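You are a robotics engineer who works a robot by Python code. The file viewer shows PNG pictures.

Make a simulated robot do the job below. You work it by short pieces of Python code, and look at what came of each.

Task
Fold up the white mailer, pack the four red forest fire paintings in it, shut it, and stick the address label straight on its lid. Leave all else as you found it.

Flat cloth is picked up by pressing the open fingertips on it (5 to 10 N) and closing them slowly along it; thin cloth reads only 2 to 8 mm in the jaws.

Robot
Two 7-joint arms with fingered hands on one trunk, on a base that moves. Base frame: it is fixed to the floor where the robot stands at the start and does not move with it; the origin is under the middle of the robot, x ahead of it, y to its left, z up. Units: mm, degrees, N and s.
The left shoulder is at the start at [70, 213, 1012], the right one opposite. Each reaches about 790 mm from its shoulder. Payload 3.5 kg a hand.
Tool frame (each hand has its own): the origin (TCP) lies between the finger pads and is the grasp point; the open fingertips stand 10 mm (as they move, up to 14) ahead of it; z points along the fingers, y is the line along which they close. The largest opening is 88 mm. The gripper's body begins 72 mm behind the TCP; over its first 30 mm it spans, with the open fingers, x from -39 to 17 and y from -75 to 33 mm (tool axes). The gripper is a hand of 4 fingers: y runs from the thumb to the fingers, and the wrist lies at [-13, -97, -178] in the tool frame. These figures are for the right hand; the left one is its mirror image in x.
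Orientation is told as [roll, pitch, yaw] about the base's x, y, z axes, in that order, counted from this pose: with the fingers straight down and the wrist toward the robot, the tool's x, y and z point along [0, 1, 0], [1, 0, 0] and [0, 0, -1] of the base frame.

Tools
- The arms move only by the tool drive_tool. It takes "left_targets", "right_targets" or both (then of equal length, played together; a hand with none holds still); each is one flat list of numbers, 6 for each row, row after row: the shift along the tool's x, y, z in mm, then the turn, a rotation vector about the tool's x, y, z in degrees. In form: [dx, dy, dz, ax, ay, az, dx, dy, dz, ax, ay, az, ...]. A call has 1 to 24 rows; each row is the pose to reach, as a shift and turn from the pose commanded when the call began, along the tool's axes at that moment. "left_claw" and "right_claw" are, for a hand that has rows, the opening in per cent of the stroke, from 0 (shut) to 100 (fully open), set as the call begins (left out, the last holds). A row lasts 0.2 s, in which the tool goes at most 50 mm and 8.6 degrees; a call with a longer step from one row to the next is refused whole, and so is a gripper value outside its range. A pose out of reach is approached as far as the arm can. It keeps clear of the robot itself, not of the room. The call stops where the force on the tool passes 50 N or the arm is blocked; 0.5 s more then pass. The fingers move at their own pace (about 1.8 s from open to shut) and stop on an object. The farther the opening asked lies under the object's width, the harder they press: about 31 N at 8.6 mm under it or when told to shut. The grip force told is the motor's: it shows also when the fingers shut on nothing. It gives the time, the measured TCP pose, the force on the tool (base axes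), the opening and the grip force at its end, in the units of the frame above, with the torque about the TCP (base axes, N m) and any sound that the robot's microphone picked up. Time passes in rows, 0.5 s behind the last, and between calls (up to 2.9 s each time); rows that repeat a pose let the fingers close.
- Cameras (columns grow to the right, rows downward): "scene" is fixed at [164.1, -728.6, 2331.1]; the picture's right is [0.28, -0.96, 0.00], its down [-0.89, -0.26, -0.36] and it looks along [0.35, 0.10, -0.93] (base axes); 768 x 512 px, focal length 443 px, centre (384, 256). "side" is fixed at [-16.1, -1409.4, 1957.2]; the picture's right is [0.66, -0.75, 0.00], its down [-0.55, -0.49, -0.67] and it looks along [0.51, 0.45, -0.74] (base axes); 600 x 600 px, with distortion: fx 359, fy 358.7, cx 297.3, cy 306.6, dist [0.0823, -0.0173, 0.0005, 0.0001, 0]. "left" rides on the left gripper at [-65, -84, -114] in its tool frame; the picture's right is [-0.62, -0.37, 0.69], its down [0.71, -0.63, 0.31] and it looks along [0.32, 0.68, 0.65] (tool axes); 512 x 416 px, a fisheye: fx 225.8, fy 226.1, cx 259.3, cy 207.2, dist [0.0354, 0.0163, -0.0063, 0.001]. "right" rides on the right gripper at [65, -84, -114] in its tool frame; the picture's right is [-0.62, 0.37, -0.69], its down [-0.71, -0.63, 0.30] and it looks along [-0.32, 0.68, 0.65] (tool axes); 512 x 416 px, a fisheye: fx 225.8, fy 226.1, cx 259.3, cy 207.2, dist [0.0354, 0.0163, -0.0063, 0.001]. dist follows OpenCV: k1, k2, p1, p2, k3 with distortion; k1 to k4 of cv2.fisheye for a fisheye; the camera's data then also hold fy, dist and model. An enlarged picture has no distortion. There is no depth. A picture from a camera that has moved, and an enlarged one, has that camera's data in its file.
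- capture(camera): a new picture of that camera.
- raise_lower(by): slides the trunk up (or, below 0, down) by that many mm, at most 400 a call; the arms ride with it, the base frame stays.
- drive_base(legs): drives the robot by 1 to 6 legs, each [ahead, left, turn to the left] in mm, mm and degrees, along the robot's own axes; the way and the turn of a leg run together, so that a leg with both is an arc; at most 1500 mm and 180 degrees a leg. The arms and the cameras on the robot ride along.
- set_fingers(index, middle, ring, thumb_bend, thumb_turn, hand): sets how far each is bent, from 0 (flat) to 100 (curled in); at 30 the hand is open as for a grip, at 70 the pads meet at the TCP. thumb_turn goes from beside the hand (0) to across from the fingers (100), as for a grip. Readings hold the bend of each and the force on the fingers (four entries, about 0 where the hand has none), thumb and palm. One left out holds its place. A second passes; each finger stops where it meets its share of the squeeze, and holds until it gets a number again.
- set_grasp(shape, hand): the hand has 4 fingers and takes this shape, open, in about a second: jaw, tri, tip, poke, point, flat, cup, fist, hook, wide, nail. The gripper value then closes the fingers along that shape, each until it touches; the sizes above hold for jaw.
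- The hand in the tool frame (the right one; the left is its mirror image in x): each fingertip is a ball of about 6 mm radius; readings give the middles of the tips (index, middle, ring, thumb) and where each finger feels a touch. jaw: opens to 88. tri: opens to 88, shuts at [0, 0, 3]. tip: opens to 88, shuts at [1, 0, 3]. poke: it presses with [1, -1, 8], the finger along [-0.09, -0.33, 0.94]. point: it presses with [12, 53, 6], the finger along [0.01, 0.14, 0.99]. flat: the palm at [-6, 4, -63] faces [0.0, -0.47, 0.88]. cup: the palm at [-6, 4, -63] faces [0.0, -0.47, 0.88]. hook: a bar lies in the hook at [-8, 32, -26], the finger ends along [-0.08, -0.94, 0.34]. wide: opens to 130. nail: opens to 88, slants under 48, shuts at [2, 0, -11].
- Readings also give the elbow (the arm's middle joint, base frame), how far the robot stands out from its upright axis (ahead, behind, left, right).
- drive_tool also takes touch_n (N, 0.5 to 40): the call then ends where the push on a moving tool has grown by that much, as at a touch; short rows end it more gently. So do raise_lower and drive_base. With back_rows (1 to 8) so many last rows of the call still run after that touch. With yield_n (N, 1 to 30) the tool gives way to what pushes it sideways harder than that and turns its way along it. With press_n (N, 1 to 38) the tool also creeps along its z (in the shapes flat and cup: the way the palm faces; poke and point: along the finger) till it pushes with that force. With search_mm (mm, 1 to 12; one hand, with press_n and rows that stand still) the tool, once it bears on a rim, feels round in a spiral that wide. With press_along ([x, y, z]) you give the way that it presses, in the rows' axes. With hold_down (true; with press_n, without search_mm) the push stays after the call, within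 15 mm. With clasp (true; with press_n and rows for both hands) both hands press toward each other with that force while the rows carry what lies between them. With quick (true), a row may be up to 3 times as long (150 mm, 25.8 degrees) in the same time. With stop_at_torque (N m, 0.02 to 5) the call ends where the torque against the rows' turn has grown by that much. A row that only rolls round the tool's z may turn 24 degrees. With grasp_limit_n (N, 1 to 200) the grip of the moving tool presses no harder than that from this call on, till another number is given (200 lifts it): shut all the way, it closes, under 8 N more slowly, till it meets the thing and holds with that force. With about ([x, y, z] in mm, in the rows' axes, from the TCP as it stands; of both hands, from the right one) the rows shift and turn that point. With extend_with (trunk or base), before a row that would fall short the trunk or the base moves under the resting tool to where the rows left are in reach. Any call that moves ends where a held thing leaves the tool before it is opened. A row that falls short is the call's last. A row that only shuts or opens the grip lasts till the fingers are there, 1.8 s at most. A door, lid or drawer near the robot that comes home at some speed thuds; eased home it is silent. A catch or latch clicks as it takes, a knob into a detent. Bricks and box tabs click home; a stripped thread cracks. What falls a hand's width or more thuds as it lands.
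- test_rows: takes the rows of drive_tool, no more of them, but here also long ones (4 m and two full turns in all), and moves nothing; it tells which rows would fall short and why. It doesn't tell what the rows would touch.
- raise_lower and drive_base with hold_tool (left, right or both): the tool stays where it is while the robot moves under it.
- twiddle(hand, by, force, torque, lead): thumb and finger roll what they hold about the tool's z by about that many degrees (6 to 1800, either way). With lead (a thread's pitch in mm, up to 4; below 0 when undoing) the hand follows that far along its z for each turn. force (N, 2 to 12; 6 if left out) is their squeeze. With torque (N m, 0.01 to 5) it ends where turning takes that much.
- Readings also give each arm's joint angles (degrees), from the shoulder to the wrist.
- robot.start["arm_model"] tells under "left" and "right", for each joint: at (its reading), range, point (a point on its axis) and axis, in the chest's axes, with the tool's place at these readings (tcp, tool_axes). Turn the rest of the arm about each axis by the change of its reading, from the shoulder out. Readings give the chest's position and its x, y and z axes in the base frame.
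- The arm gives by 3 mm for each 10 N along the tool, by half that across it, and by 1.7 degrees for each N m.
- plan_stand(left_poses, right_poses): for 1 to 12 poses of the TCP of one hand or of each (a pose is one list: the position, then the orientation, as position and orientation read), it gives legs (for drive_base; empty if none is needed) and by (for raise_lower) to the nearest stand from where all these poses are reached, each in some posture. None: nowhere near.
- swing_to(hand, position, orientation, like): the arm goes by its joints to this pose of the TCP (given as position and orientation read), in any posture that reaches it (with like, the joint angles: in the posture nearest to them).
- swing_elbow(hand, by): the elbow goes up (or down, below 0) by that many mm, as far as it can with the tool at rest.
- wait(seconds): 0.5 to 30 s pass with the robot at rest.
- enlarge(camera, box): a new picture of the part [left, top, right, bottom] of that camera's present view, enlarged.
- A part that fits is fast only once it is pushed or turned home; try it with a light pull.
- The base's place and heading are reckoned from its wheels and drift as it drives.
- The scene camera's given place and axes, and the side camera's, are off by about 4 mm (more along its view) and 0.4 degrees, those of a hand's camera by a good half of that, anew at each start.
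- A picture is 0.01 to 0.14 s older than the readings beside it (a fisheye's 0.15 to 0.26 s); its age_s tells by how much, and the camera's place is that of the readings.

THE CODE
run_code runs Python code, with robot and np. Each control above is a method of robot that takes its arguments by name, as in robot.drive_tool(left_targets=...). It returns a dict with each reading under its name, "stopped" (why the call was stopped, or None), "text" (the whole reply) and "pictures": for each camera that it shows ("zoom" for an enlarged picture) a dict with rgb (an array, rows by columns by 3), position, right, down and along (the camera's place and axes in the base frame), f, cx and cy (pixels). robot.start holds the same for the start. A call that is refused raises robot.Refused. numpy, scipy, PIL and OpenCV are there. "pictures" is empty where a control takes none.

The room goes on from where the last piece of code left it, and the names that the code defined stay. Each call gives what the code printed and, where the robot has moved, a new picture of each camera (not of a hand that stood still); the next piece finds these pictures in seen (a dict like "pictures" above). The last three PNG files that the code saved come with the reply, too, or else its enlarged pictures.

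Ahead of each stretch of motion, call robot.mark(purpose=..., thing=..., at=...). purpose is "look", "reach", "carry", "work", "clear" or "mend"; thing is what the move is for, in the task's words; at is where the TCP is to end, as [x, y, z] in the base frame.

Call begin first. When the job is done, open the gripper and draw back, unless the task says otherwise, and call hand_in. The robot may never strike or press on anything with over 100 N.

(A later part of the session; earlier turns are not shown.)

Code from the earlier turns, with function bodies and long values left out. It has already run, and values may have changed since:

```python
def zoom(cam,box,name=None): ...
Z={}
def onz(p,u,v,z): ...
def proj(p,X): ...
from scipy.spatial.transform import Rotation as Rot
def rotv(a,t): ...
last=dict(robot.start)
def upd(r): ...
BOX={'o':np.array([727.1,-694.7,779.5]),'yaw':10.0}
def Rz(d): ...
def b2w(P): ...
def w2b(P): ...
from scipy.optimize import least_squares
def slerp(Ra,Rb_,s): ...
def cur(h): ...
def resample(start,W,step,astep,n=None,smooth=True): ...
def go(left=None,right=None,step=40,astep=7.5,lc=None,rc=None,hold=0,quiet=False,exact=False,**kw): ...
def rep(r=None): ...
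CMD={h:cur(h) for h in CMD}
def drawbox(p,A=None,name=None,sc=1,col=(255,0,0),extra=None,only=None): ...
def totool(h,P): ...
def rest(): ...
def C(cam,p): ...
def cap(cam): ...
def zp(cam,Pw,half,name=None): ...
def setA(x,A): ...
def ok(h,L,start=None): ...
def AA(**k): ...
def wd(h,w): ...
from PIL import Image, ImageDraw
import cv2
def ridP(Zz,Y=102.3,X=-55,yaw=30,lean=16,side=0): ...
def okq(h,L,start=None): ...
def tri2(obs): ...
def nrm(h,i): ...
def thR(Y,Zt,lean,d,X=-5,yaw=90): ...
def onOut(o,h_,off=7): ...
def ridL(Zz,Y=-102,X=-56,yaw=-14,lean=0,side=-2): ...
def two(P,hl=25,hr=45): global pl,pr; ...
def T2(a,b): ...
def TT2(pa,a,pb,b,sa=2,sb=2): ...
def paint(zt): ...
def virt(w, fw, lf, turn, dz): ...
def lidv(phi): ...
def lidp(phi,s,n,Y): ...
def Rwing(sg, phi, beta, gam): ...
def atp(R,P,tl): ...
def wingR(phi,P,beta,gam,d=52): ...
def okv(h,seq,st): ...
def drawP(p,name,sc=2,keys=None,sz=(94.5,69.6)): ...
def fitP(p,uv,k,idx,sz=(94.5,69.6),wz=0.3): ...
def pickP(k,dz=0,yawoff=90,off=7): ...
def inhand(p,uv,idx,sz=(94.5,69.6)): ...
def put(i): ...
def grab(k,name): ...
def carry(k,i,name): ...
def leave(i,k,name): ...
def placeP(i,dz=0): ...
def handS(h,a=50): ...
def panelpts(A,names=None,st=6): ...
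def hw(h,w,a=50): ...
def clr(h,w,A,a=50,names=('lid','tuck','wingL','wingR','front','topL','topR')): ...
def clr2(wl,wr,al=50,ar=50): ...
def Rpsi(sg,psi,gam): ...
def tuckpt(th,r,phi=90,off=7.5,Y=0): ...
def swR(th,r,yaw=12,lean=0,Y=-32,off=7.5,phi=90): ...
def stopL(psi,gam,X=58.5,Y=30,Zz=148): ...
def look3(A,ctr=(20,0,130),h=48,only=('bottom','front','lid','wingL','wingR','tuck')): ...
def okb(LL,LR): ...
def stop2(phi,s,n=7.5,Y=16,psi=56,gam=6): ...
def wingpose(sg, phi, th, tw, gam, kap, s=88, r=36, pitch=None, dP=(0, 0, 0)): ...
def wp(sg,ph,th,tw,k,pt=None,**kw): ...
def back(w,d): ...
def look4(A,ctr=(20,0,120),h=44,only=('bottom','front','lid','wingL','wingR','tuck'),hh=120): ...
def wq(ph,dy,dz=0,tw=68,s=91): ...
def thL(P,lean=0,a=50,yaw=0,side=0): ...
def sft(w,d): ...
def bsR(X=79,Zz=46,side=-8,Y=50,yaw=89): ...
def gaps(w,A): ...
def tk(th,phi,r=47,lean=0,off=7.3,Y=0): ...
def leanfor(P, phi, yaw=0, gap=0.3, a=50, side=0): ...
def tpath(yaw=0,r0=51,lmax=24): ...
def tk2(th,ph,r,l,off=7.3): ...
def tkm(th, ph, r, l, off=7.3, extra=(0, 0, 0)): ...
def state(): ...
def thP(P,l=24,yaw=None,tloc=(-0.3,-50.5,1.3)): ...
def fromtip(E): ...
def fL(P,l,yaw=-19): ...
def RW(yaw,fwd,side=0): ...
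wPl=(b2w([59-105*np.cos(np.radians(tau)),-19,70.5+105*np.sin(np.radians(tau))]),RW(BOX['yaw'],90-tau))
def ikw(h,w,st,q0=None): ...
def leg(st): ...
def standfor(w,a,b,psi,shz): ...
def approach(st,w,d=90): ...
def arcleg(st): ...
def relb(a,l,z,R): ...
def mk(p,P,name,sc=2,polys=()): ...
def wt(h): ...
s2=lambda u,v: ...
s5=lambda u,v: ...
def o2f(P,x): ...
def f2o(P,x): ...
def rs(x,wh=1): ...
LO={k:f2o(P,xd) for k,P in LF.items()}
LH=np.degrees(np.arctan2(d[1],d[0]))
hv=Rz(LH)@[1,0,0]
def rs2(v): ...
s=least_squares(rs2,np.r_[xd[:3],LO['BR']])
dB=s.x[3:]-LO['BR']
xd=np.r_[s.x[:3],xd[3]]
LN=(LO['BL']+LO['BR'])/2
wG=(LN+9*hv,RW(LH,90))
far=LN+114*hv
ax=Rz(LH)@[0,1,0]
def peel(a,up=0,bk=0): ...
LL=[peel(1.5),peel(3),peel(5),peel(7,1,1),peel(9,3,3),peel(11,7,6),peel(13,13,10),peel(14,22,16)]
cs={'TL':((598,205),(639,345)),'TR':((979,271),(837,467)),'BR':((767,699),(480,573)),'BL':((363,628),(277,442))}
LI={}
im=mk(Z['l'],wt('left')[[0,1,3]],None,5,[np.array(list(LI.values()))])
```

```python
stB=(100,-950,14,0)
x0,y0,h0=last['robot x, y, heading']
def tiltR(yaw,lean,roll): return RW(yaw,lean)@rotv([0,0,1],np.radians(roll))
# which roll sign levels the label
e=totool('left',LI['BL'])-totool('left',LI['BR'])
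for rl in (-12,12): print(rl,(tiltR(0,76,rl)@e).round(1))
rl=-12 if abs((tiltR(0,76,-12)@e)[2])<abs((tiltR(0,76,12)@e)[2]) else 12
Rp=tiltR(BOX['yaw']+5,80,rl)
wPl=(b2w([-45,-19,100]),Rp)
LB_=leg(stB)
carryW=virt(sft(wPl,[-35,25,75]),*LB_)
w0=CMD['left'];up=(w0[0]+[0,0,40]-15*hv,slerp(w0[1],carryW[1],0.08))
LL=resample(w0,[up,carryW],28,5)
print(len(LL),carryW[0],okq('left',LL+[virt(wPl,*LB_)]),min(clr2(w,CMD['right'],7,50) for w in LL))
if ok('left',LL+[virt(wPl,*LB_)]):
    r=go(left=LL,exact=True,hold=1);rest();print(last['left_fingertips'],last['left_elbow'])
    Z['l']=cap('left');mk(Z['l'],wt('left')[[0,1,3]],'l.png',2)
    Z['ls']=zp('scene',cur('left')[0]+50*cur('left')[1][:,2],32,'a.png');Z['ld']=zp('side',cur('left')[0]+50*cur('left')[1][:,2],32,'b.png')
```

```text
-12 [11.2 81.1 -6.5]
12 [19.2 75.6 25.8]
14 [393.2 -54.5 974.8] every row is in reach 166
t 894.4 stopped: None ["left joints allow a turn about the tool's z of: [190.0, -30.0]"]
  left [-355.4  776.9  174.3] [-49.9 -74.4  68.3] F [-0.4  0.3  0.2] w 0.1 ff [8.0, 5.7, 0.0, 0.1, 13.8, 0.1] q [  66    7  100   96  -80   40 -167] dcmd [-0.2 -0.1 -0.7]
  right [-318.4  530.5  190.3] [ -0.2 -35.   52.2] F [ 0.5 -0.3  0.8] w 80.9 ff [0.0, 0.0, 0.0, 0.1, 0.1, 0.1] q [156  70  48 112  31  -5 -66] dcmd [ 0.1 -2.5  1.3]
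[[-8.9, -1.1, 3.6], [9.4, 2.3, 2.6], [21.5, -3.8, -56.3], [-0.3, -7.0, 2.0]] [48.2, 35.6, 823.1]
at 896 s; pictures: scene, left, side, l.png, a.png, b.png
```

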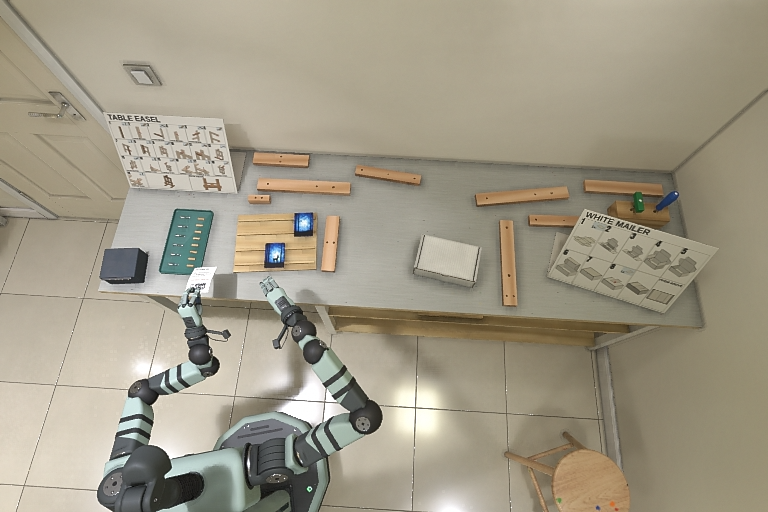

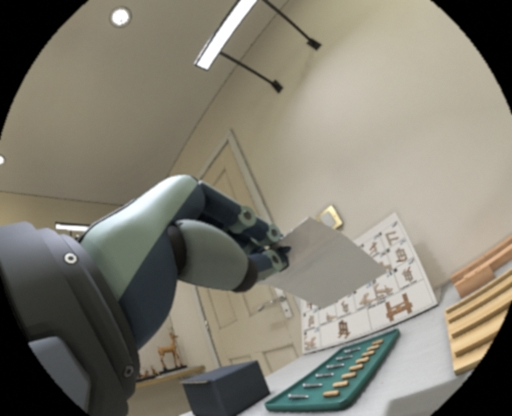

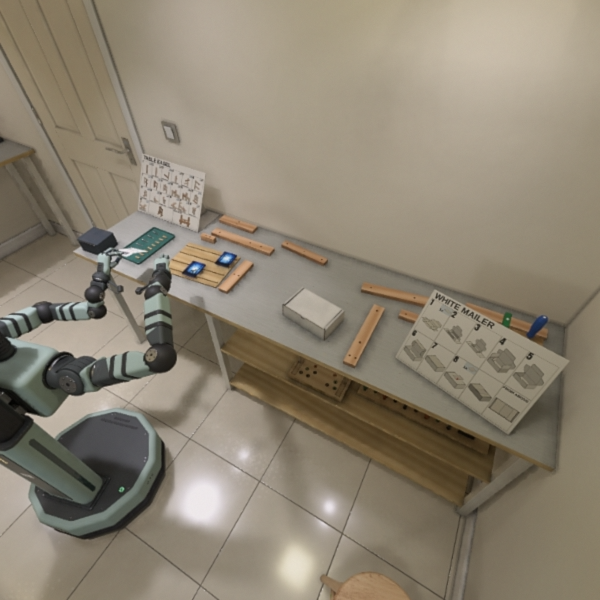

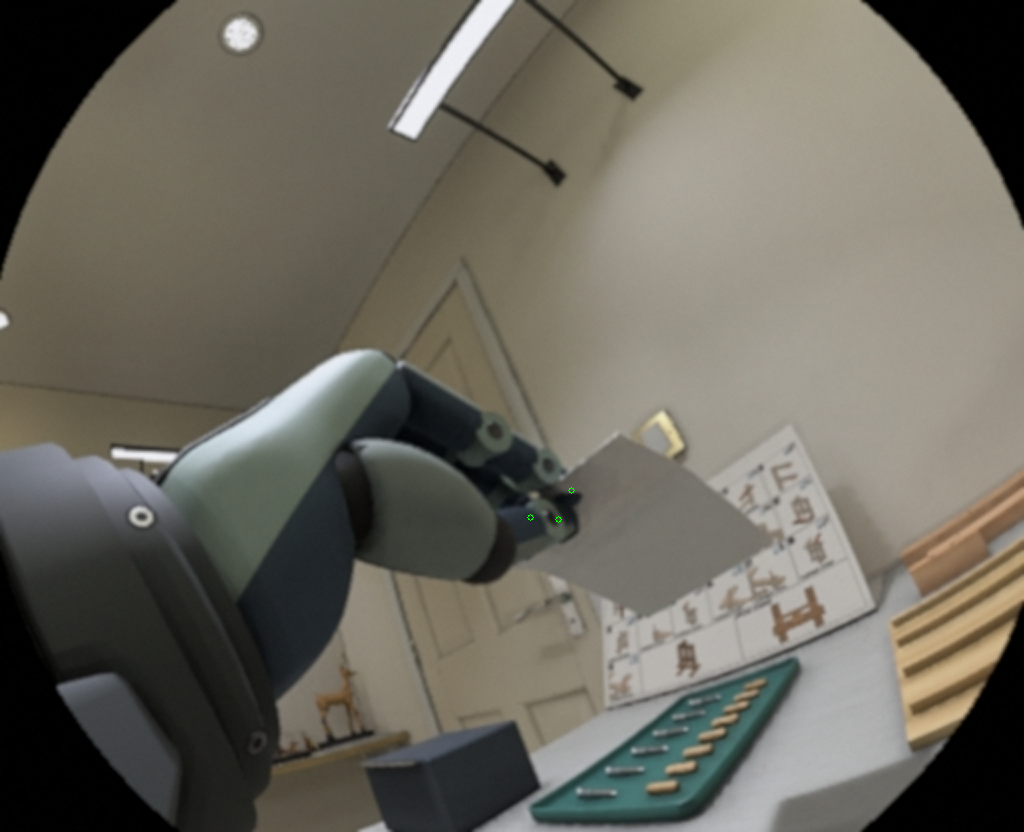

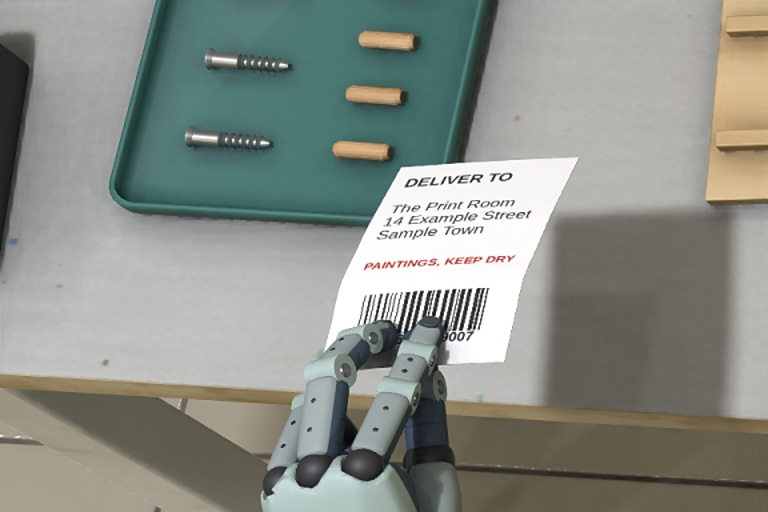

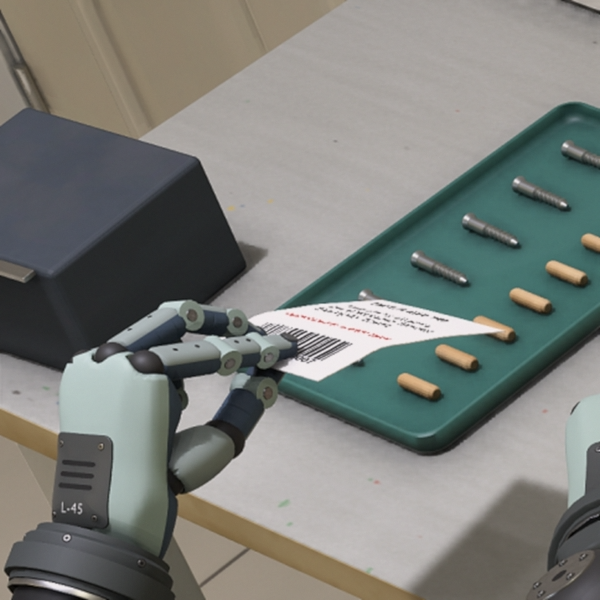

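```python
def tri3(obsf,obsh,xd_):
    def f(P):
        o=[(proj(p,o2f(P,xd_))[0]-uv)*np.linalg.norm(P-p['position'])/p['f'] for p,uv in obsf]
        o+=[(proj(p,P)[0]-uv)*np.linalg.norm(P-p['position'])/p['f'] for p,uv in obsh];return np.concatenate(o)
    s=least_squares(f,cur('left')[0]+50*cur('left')[1][:,2]);return s.x,s.fun.round(1)
LI={}
for k,a,b,c in (('TL',(401,166),(369,298),(647,614)),('TR',(578,157),(505,329),(779,540)),('BR',(504,361),(319,379),(617,432))):
    LI[k],e=tri3([(Z['ls'],np.array(a)),(Z['ld'],np.array(b))],[(Z['l'],s2(*c))],xd);print(k,LI[k].round(1),totool('left',LI[k]).round(1),e)
print(np.linalg.norm(LI['TL']-LI['TR']),np.linalg.norm(LI['BR']-LI['TR']))
lg=arcleg(stB);print(lg)
robot.mark(purpose='carry',thing='address label',at=wPl[0].tolist())
r=upd(robot.drive_base(legs=[lg]));print(r['stopped'],last['robot x, y, heading']);rest();rep();print(last['left_elbow'])
```

```text
TL [468.7   2.7 927.8] [ 34.3 -24.   97.5] [-2.3  1.5  3.   0.6 -0.7 -0.9]
TR [495.  -68.2 929.6] [-40.1 -37.8  98.3] [-0.7 -0.9 -0.1  1.3  0.1 -0.6]
BR [395.8 -96.4 976. ] [-39.6  -9.2 -11.1] [-1.4 -0.7 -0.8  1.2  1.8 -0.9]
75.6552713823254 113.0378679479805
[27.02045226183477, -690.7130711501122, -12.100000000000001]
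None [102.5, -961.2, 13.7]
t 900.8 stopped: None []
  left [-78.4  -8.1 173.8] [-49.7 -74.5  55.8] F [-0.2 -0.1  0. ] w 0.1 ff [8.3, 6.1, 0.0, 0.1, 14.2, 0.0] q [  66    7  100   96  -80   40 -167] dcmd [0. 0. 0.]
  right [ -95.4 -255.3  189.9] [ -0.  -34.9  39.9] F [-0.2  0.7 -0.3] w 80.9 ff [0.1, 0.0, 0.1, 0.0, 0.0, 0.1] q [156  70  48 112  31  -5 -66] dcmd [0. 0. 0.]
[379.3, -666.5, 821.2]
at 901 s; pictures: scene, right, left, side
```

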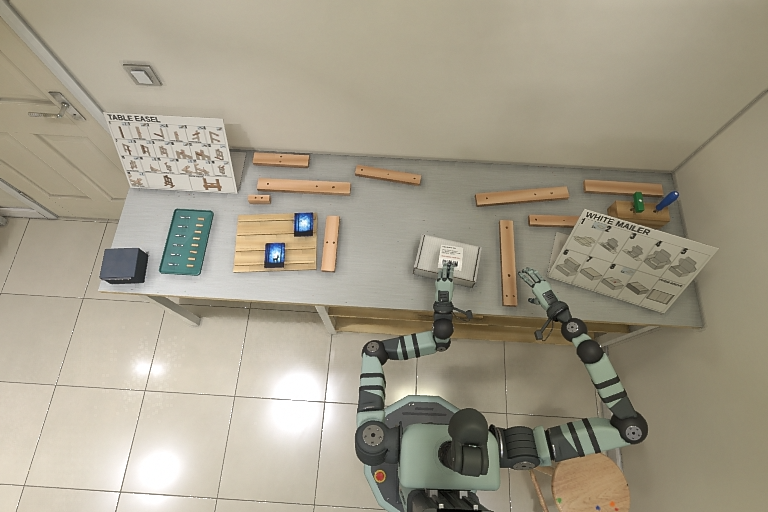

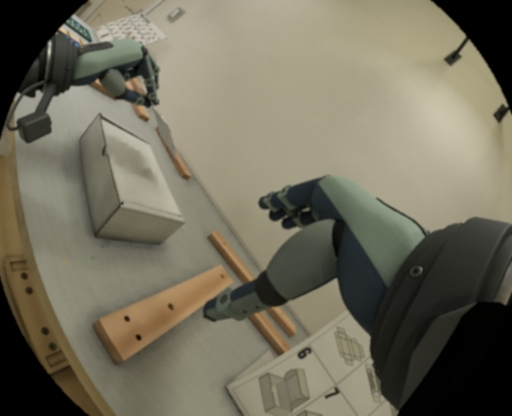

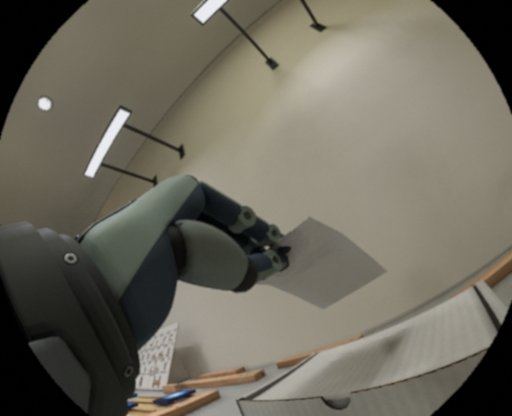

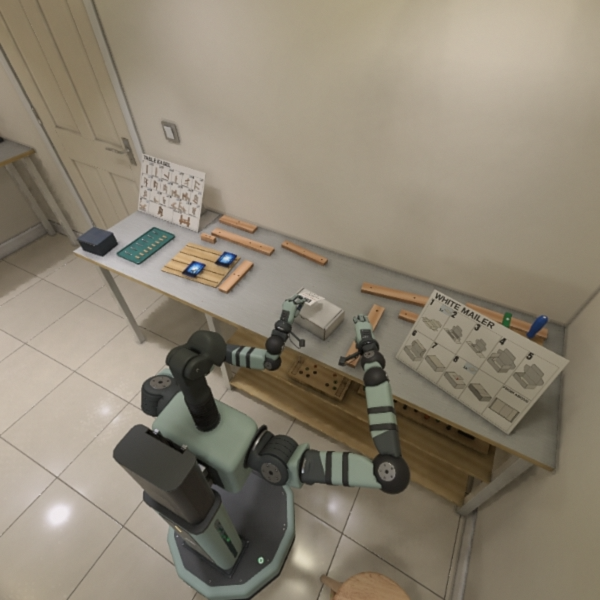

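```python
only=('bottom','front','lid','topL','topR')
def mkb(p,name,sc=2,P=None,polys=(),crop=None):
    im=drawbox(p,AA(),None,sc,only=only,extra=P)
    for Q in polys:
        Q=np.vstack([np.linspace(Q[i],Q[(i+1)%len(Q)],8) for i in range(len(Q))]);uv=(proj(p,Q)+.5)*sc-.5
        cv2.polylines(im,[np.round(np.clip(uv,-1e5,1e5)*16).astype(np.int32)],False,(0,0,255),1,cv2.LINE_AA,4)
    if crop: im=im[crop[1]*sc:crop[3]*sc,crop[0]*sc:crop[2]*sc]
    if name: Image.fromarray(im).save(name)
    return im
Z['s']=zp('scene',b2w((-20,0,100)),36);mkb(Z['s'],'s.png',2,wt('left'))
Z['d']=zp('side',b2w((-20,0,90)),36);mkb(Z['d'],'d.png',2,wt('left'))
Z['r']=cap('right');Z['l']=cap('left')
a=mkb(Z['r'],None,5,wt('left'),crop=(60,70,220,260));b=mkb(Z['l'],None,4,wt('left'),crop=(230,179,512,416))
Image.fromarray(np.hstack([a[:948],b[:948]])).save('c.png')
```

```text
at 906 s; pictures: s.png, d.png, c.png
```

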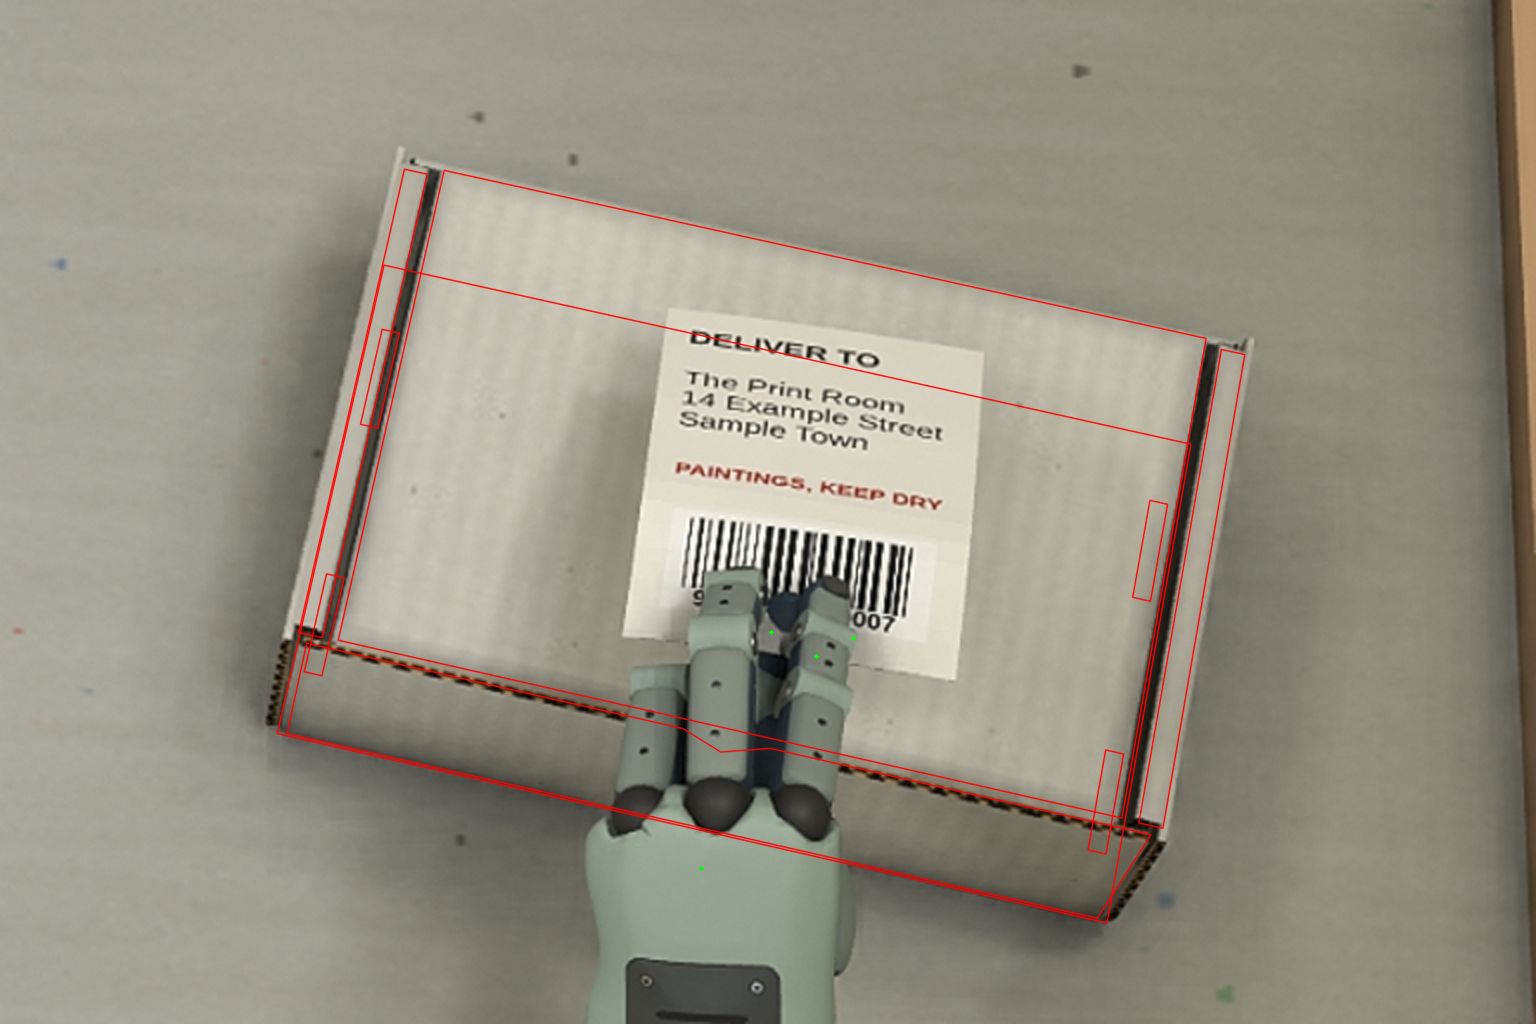

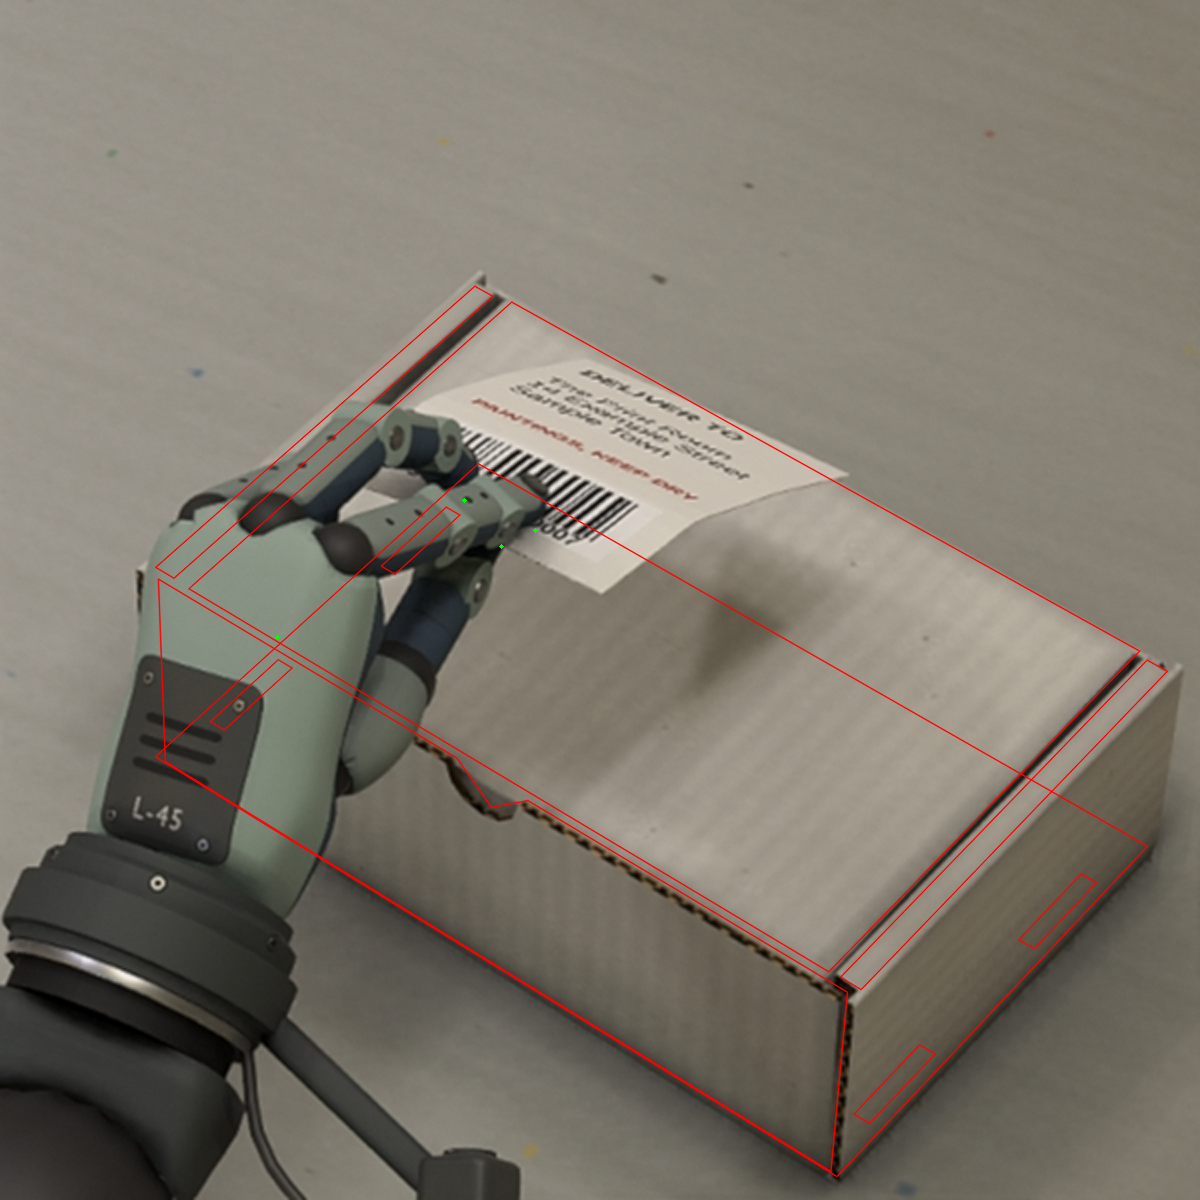

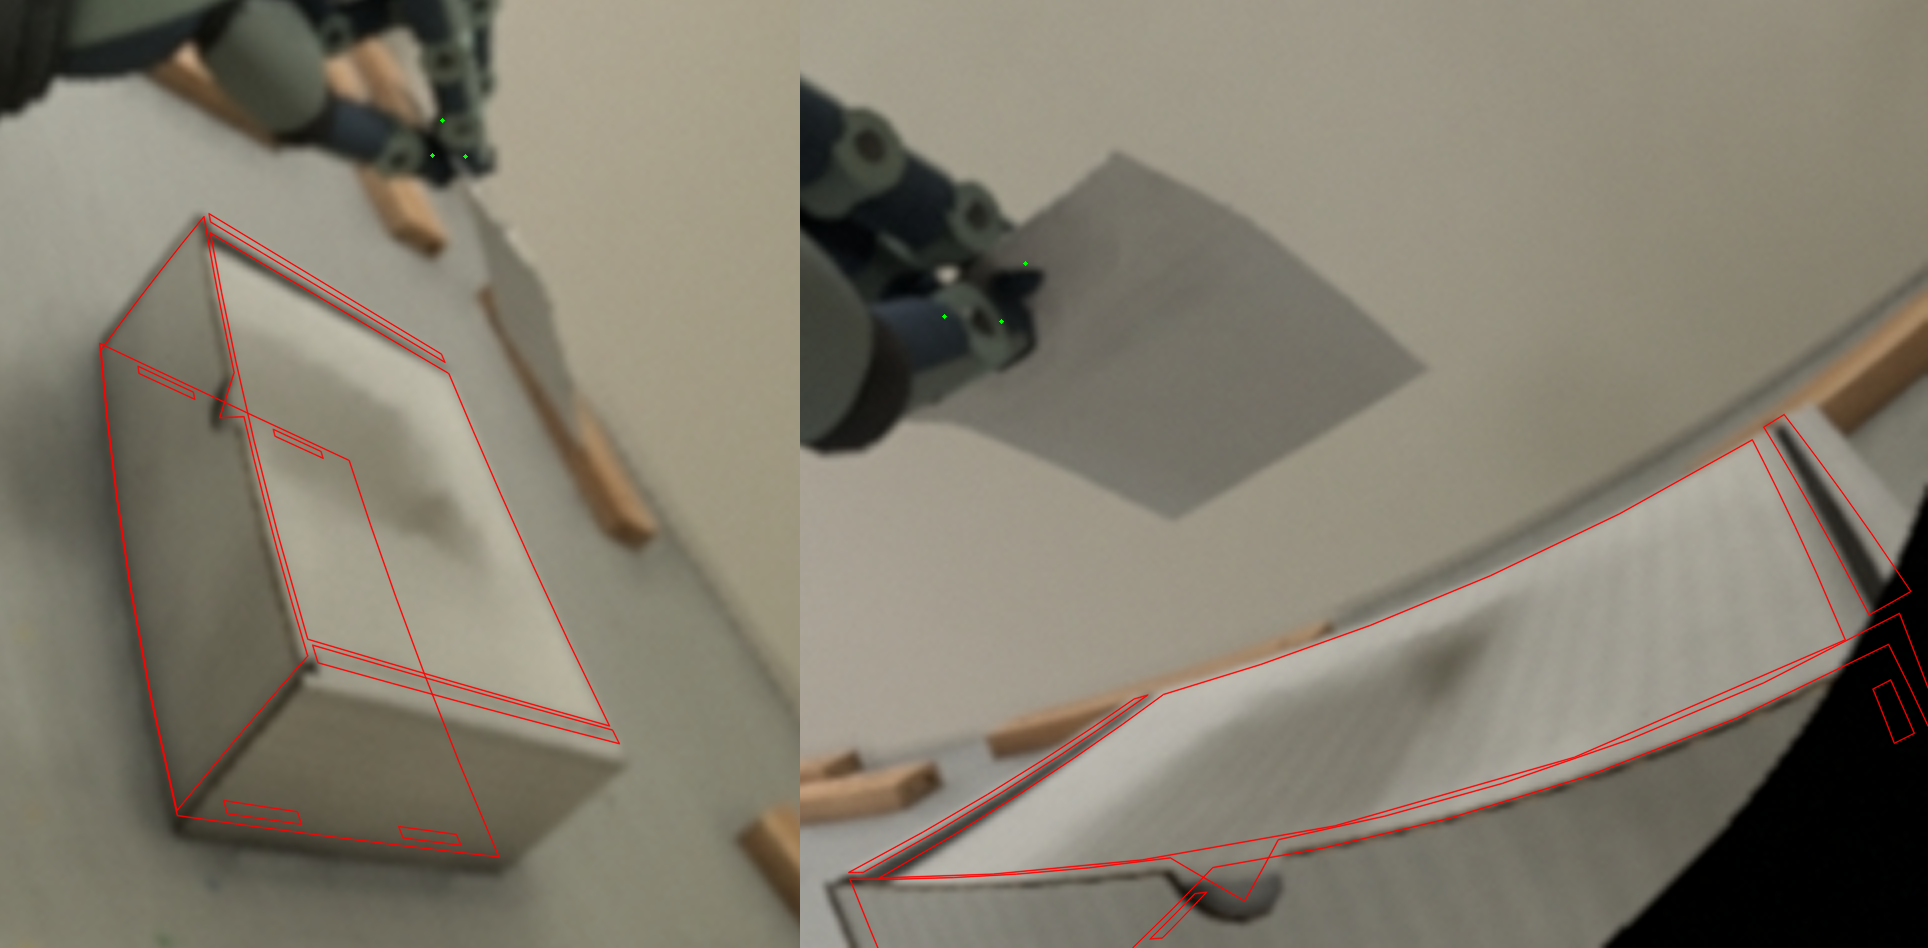

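```python
def sN(u,v,sc,o=(0,0)): return np.array([(u+.5)/sc-.5+o[0],(v+.5)/sc-.5+o[1]])
CN=lambda sx,sy,t:np.array([sx*68,sy*108.5,72.*t])
def bundle(F,H,LF_,LH_,TF,x0=None,verbose=True):
    keys=sorted({k for _,_,k in LF_+LH_});c=cur('left')[0]
    def un(v): return v[:3],v[3:7],v[7:9],{k:v[9+3*i:12+3*i] for i,k in enumerate(keys)}
    def f(v):
        b,x,sc,L=un(v);T=lambda P:(P-c)@Rz(x[3]).T+c+x[:3]
        B=lambda P:(P*[1+sc[0]/100,1+sc[1]/100,1])@Rz(b[2]).T+[b[0],b[1],BOX['o'][2]]
        e=lambda p,uv,P:(proj(p,P)[0]-uv)*np.linalg.norm(P-p['position'])/p['f']
        o=[e(p,uv,T(B(P))) for p,uv,P in F]+[0.7*e(p,uv,B(P)) for p,uv,P in H]+[e(p,uv,T(L[k])) for p,uv,k in LF_]+[e(p,uv,L[k]) for p,uv,k in LH_]+[0.7*e(p,uv,T(P)) for p,uv,P in TF]
        return np.concatenate(o+[0.3*sc])
    v0=np.r_[BOX['o'][:2],BOX['yaw'],0,0,0,0,0,0,np.concatenate([c+40*cur('left')[1][:,2] for k in keys]) if keys else []]
    s=least_squares(f,v0,loss='soft_l1',f_scale=1.5);b,x,sc,L=un(s.x)
    if verbose: print('box',b.round(1),'drift',x.round(1),'scale%',sc.round(1),'\nres',s.fun.round(1))
    return b,x,L,c
S_,D_,R_,L_=Z['s'],Z['d'],Z['r'],Z['l']
F=[(S_,s2(401,147),CN(1,1,1)),(S_,s2(1254,338),CN(1,-1,1)),(S_,s2(1168,832),CN(-1,-1,1)),(S_,s2(282,637),CN(-1,1,1)),(S_,s2(267,724),CN(-1,1,0)),(S_,s2(1114,922),CN(-1,-1,0)),
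(D_,s2(483,270),CN(1,1,1)),(D_,s2(1183,664),CN(1,-1,1)),(D_,s2(853,1003),CN(-1,-1,1)),(D_,s2(838,1178),CN(-1,-1,0))]
r5=lambda u,v:sN(u,v,5,(60,70));l4=lambda u,v:sN(u-800,v,4,(230,179))
H=[(R_,r5(627,763),CN(1,-1,1)),(R_,r5(305,683),CN(-1,-1,1)),(R_,r5(176,829),CN(-1,-1,0)),(R_,r5(503,872),CN(1,-1,0)),(R_,r5(101,347),CN(-1,1,0)),(R_,r5(203,214),CN(-1,1,1)),(L_,l4(826,884),CN(-1,1,1)),(L_,l4(1812,403),CN(1,-1,1))]
LF_=[(S_,s2(668,307),'TL'),(S_,s2(984,351),'TR'),(S_,s2(956,680),'BR'),(D_,s2(585,359),'TL'),(D_,s2(850,474),'TR'),(D_,s2(602,593),'BR'),(D_,s2(697,520),'MR'),(S_,s2(971,532),'MR')]
LH_=[(L_,l4(1116,150),'BR'),(L_,l4(1429,368),'TR'),(L_,l4(1172,520),'TL'),(L_,l4(1247,217),'MR')]
wl_=wt('left');TF=[(S_,s2(828,598),wl_[0]),(S_,s2(786,610),wl_[3]),(D_,s2(526,502),wl_[0])]
b,xd,LI,c0=bundle(F,H,LF_,LH_,TF)
BOXold=(BOX['o'].copy(),BOX['yaw']);setA(b,AA())
pB=onz(S_,*s2(622,636),o2f(LI['BR'],xd)[2]);print('BL at same height',w2b(f2o(pB,xd)))
for k in LI: print(k,w2b(LI[k]).round(1),totool('left',LI[k]).round(1))
print(np.linalg.norm(LI['TL']-LI['TR']),np.linalg.norm(LI['BR']-LI['MR']),np.linalg.norm(LI['MR']-LI['TR']));print('tcp',w2b(cur('left')[0]))
```

```text
box [ 772.7 -823.8    2.1] drift [ 6.   6.9 -1.2 -0.3] scale% [-1.3  0.8] 
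res [-0.1 -0.4  0.1  0.3 -0.6  0.6  1.1 -1.9 -0.1  0.1 -1.4 -0.  -0.2 -0.3  0.1 -0.3  1.7 -2.   1.   1.1  0.4 -1.2  0.1 -1.3 -2.   2.4 -2.1  1.1 -3.9  0.4 -1.7 -2.2  1.2 -1.1 -0.9 -2.1 -0.4  0.6 -0.7
  0.3 -1.1  0.7  0.3 -0.4  0.3 -0.2  0.5 -0.4  1.  -1.  -1.1  1.4  0.5 -0.3  0.4 -0.3  0.2 -0.1  0.4 -0.1  0.1  1.8  0.9  2.7  0.5  0.4 -0.4  0.3]
BL at same height [-88.2  33.7 175.3]
BR [-81.2 -41.5 175.3] [-37.3  -8.2 -10.5]
MR [-42.  -39.4 166.4] [-38.2 -10.4  29.8]
TL [ 16.2  37.5 124.1] [ 38.  -25.4 100.8]
TR [ 21.6 -38.1 128.6] [-37.  -37.   98.8]
75.89608718295334 40.33519653555738 73.95012069823741
tcp [-74.3  -2.5 173.8]
at 906 s; pictures: none, as the robot has not moved
```

```python
p0,Rl0=cur('left');Rb_=Rz(BOX['yaw'])
a_w=Rb_@np.array([-0.072,0.995,-0.065]);a_w/=np.linalg.norm(a_w);Yw=Rb_@[0,1,0]
Qa=Rot.align_vectors([Yw],[a_w])[0].as_matrix();Rsq=Qa@Rl0
Ft=totool('left',(LI['TL']+LI['TR'])/2);print('far mid in tool',Ft)
YLB=-19;XF=58
wHov=(b2w([XF,YLB,78])-Rsq@Ft,Rsq);print('hover tcp',w2b(wHov[0]))
def layW(el,dp,wH=None,zf=70.5):
    # TCP on an arc about the far edge; dp = extra nose-down pitch
    wH=wH or wHov;T=w2b(wH[0]);Lc=np.linalg.norm(Ft[1:]*[1,1])
    return b2w([XF-Lc*np.cos(np.radians(el)),T[1],zf+Lc*np.sin(np.radians(el))]),rotv(Yw,np.radians(dp))@wH[1]
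LAY=[layW(el,dp) for el,dp in ((27,0),(23,2),(19,4),(15,6),(11.5,7.5))]
for w in LAY: print(w2b(w[0]).round(1),clr('left',w,AA(),a=7,names=('lid','front')))
rel_=[sft(LAY[-1],[-35,0,0]),sft(LAY[-1],[-35,40,-8])]
print(okq('left',[wHov]+LAY+rel_))
def pokeW(X,Y,Zz,yaw=55,lean=30): return atp(RW(BOX['yaw']+yaw,lean),[X,Y,Zz],[1,-1,8])
for yw,ln in ((45,30),(55,30),(65,30)):
    W_=[pokeW(50,-90,120,yw,ln),pokeW(45,-19,70,yw,ln),pokeW(50,8,70,yw,ln),pokeW(-48,8,68,yw,ln),pokeW(-48,-46,68,yw,ln)]
    print(yw,[wd('right',w) for w in W_],okq('right',W_)[:120],clr2(LAY[-1],W_[1],7,7))
```

```text
far mid in tool [  0.5 -31.2  99.8]
hover tcp [-35.2 -17.6 125.4]
[-35.2 -17.6 118. ] {'z': 7}
[-38.3 -17.6 111.4] {'z': 7}
[-40.9 -17.6 104.5] {'z': 7}
[-43.  -17.6  97.6] {'lid': (12, 41), 'front': (11, 42), 'z': 7}
[-44.5 -17.6  91.3] {'lid': (6, 41), 'front': (6, 41), 'z': 6}
every row is in reach
45 [515, 520, 534, 443, 424] every row is in reach 18
55 [536, 539, 552, 459, 442] every row is in reach 44
65 [562, 563, 574, 481, 466] every row is in reach 57
at 908 s; pictures: scene, side
```

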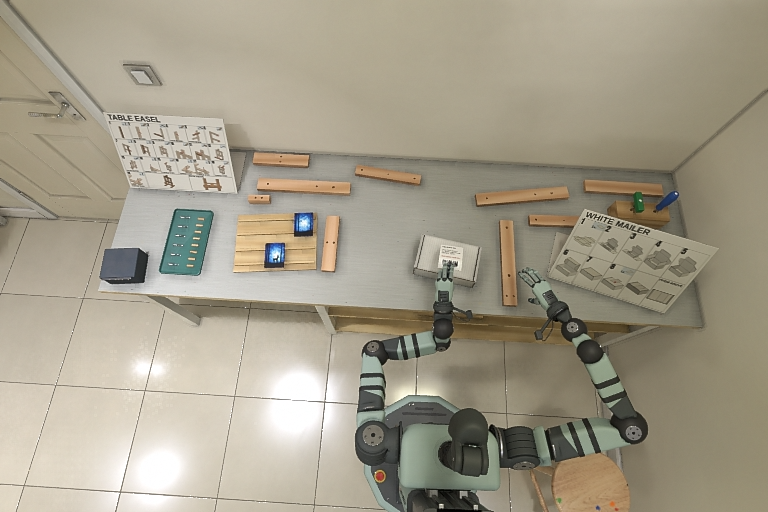

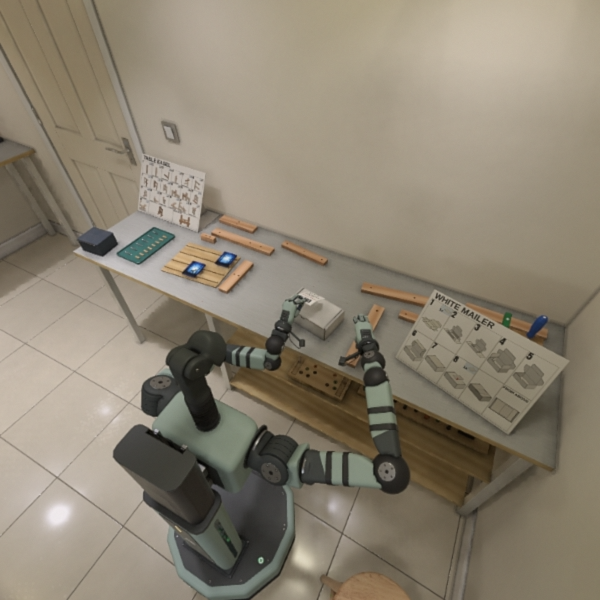

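```python
wWait=pokeW(42,-88,112,57,30)
n=9;LL=resample(CMD['left'],[sft(wHov,[-4,1,14]),wHov],40,7.5,n);LR=resample(CMD['right'],[sft(wWait,[-20,-30,30]),wWait],40,7.5,n)
print(okb(LL,LR),min(clr2(a,b,7,7) for a,b in zip(LL,LR)),[clr('right',w,AA(),a=7,names=('lid','topR','outR')) for w in LR[-2:]])
if okb(LL,LR)==['every row is in reach']:
    upd(robot.set_grasp(shape='poke',hand='right'))
    robot.mark(purpose='carry',thing='address label',at=LAY[-1][0].tolist())
    r=go(left=LL,right=LR,exact=True,hold=2);rest();print(last['left_elbow'],last['right_fingertips'],last['left_fingertips'])
    def lab(): p,R=cur('left');return np.array([p+R@t for t in LT])
    LT=np.array([[38.3,-25.4,100.8],[-37.3,-37,98.8],[-38,-10.4,29.8],[-37.5,-8.2,-10.5],[37.7,3.4,-8.5],[37.5,1.2,31.8]])
    def fx(p):
        q=dict(p);R=Rz(xd[3]);q['position']=f2o(np.array(p['position']),xd)
        for k in ('right','down','along'): q[k]=np.array(p[k])@R
        return q
    def looks(half=30):
        Z['s']=fx(zp('scene',o2f(b2w((0,-10,80)),xd),half));mkb(Z['s'],'s.png',2,wt('right')[:1],[lab()])
        Z['d']=fx(zp('side',o2f(b2w((0,-10,80)),xd),half));mkb(Z['d'],'d.png',2,wt('right')[:1],[lab()])
        Z['r']=cap('right');Z['l']=cap('left');mkb(Z['r'],'r.png',2,None,[lab()])
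    looks()
```

```text
['every row is in reach'] 81 [{}, {}]
t 915.4 stopped: None ["left joints allow a turn about the tool's z of: [180.0, -40.0]", "right joints allow a turn about the tool's z of: [100.0, -30.0]"]
  left [-35.7 -18.9 127.1] [-39.1 -77.1  41. ] F [ 0.7 -0.7  0.3] w 0.1 ff [8.3, 6.1, 0.1, 0.0, 14.3, 0.1] q [  63    7   98   85  -68   34 -151] dcmd [-0.5 -1.3  1.7]
  right [ 41.8 -93.2 121. ] [ -0.1 -30.1  56.9] F [-0.8  0.1 -0.6] w 0.0 ff [0.1, 0.0, 0.0, 0.0, 0.1, 0.1] q [119  31  52  65   4 -26 -65] dcmd [ 0.6 -2.   1.6]
[378.7, -667.1, 806.8] [[1.6, 0.2, 3.7], [-7.6, -3.6, -39.5], [-20.5, -6.4, -46.0], [5.4, -2.0, -33.2]] [[-8.9, -1.1, 3.6], [9.4, 2.3, 2.6], [21.5, -3.8, -56.3], [-0.3, -7.0, 2.0]]
at 915 s; pictures: scene, right, left, side, s.png, d.png, r.png
```

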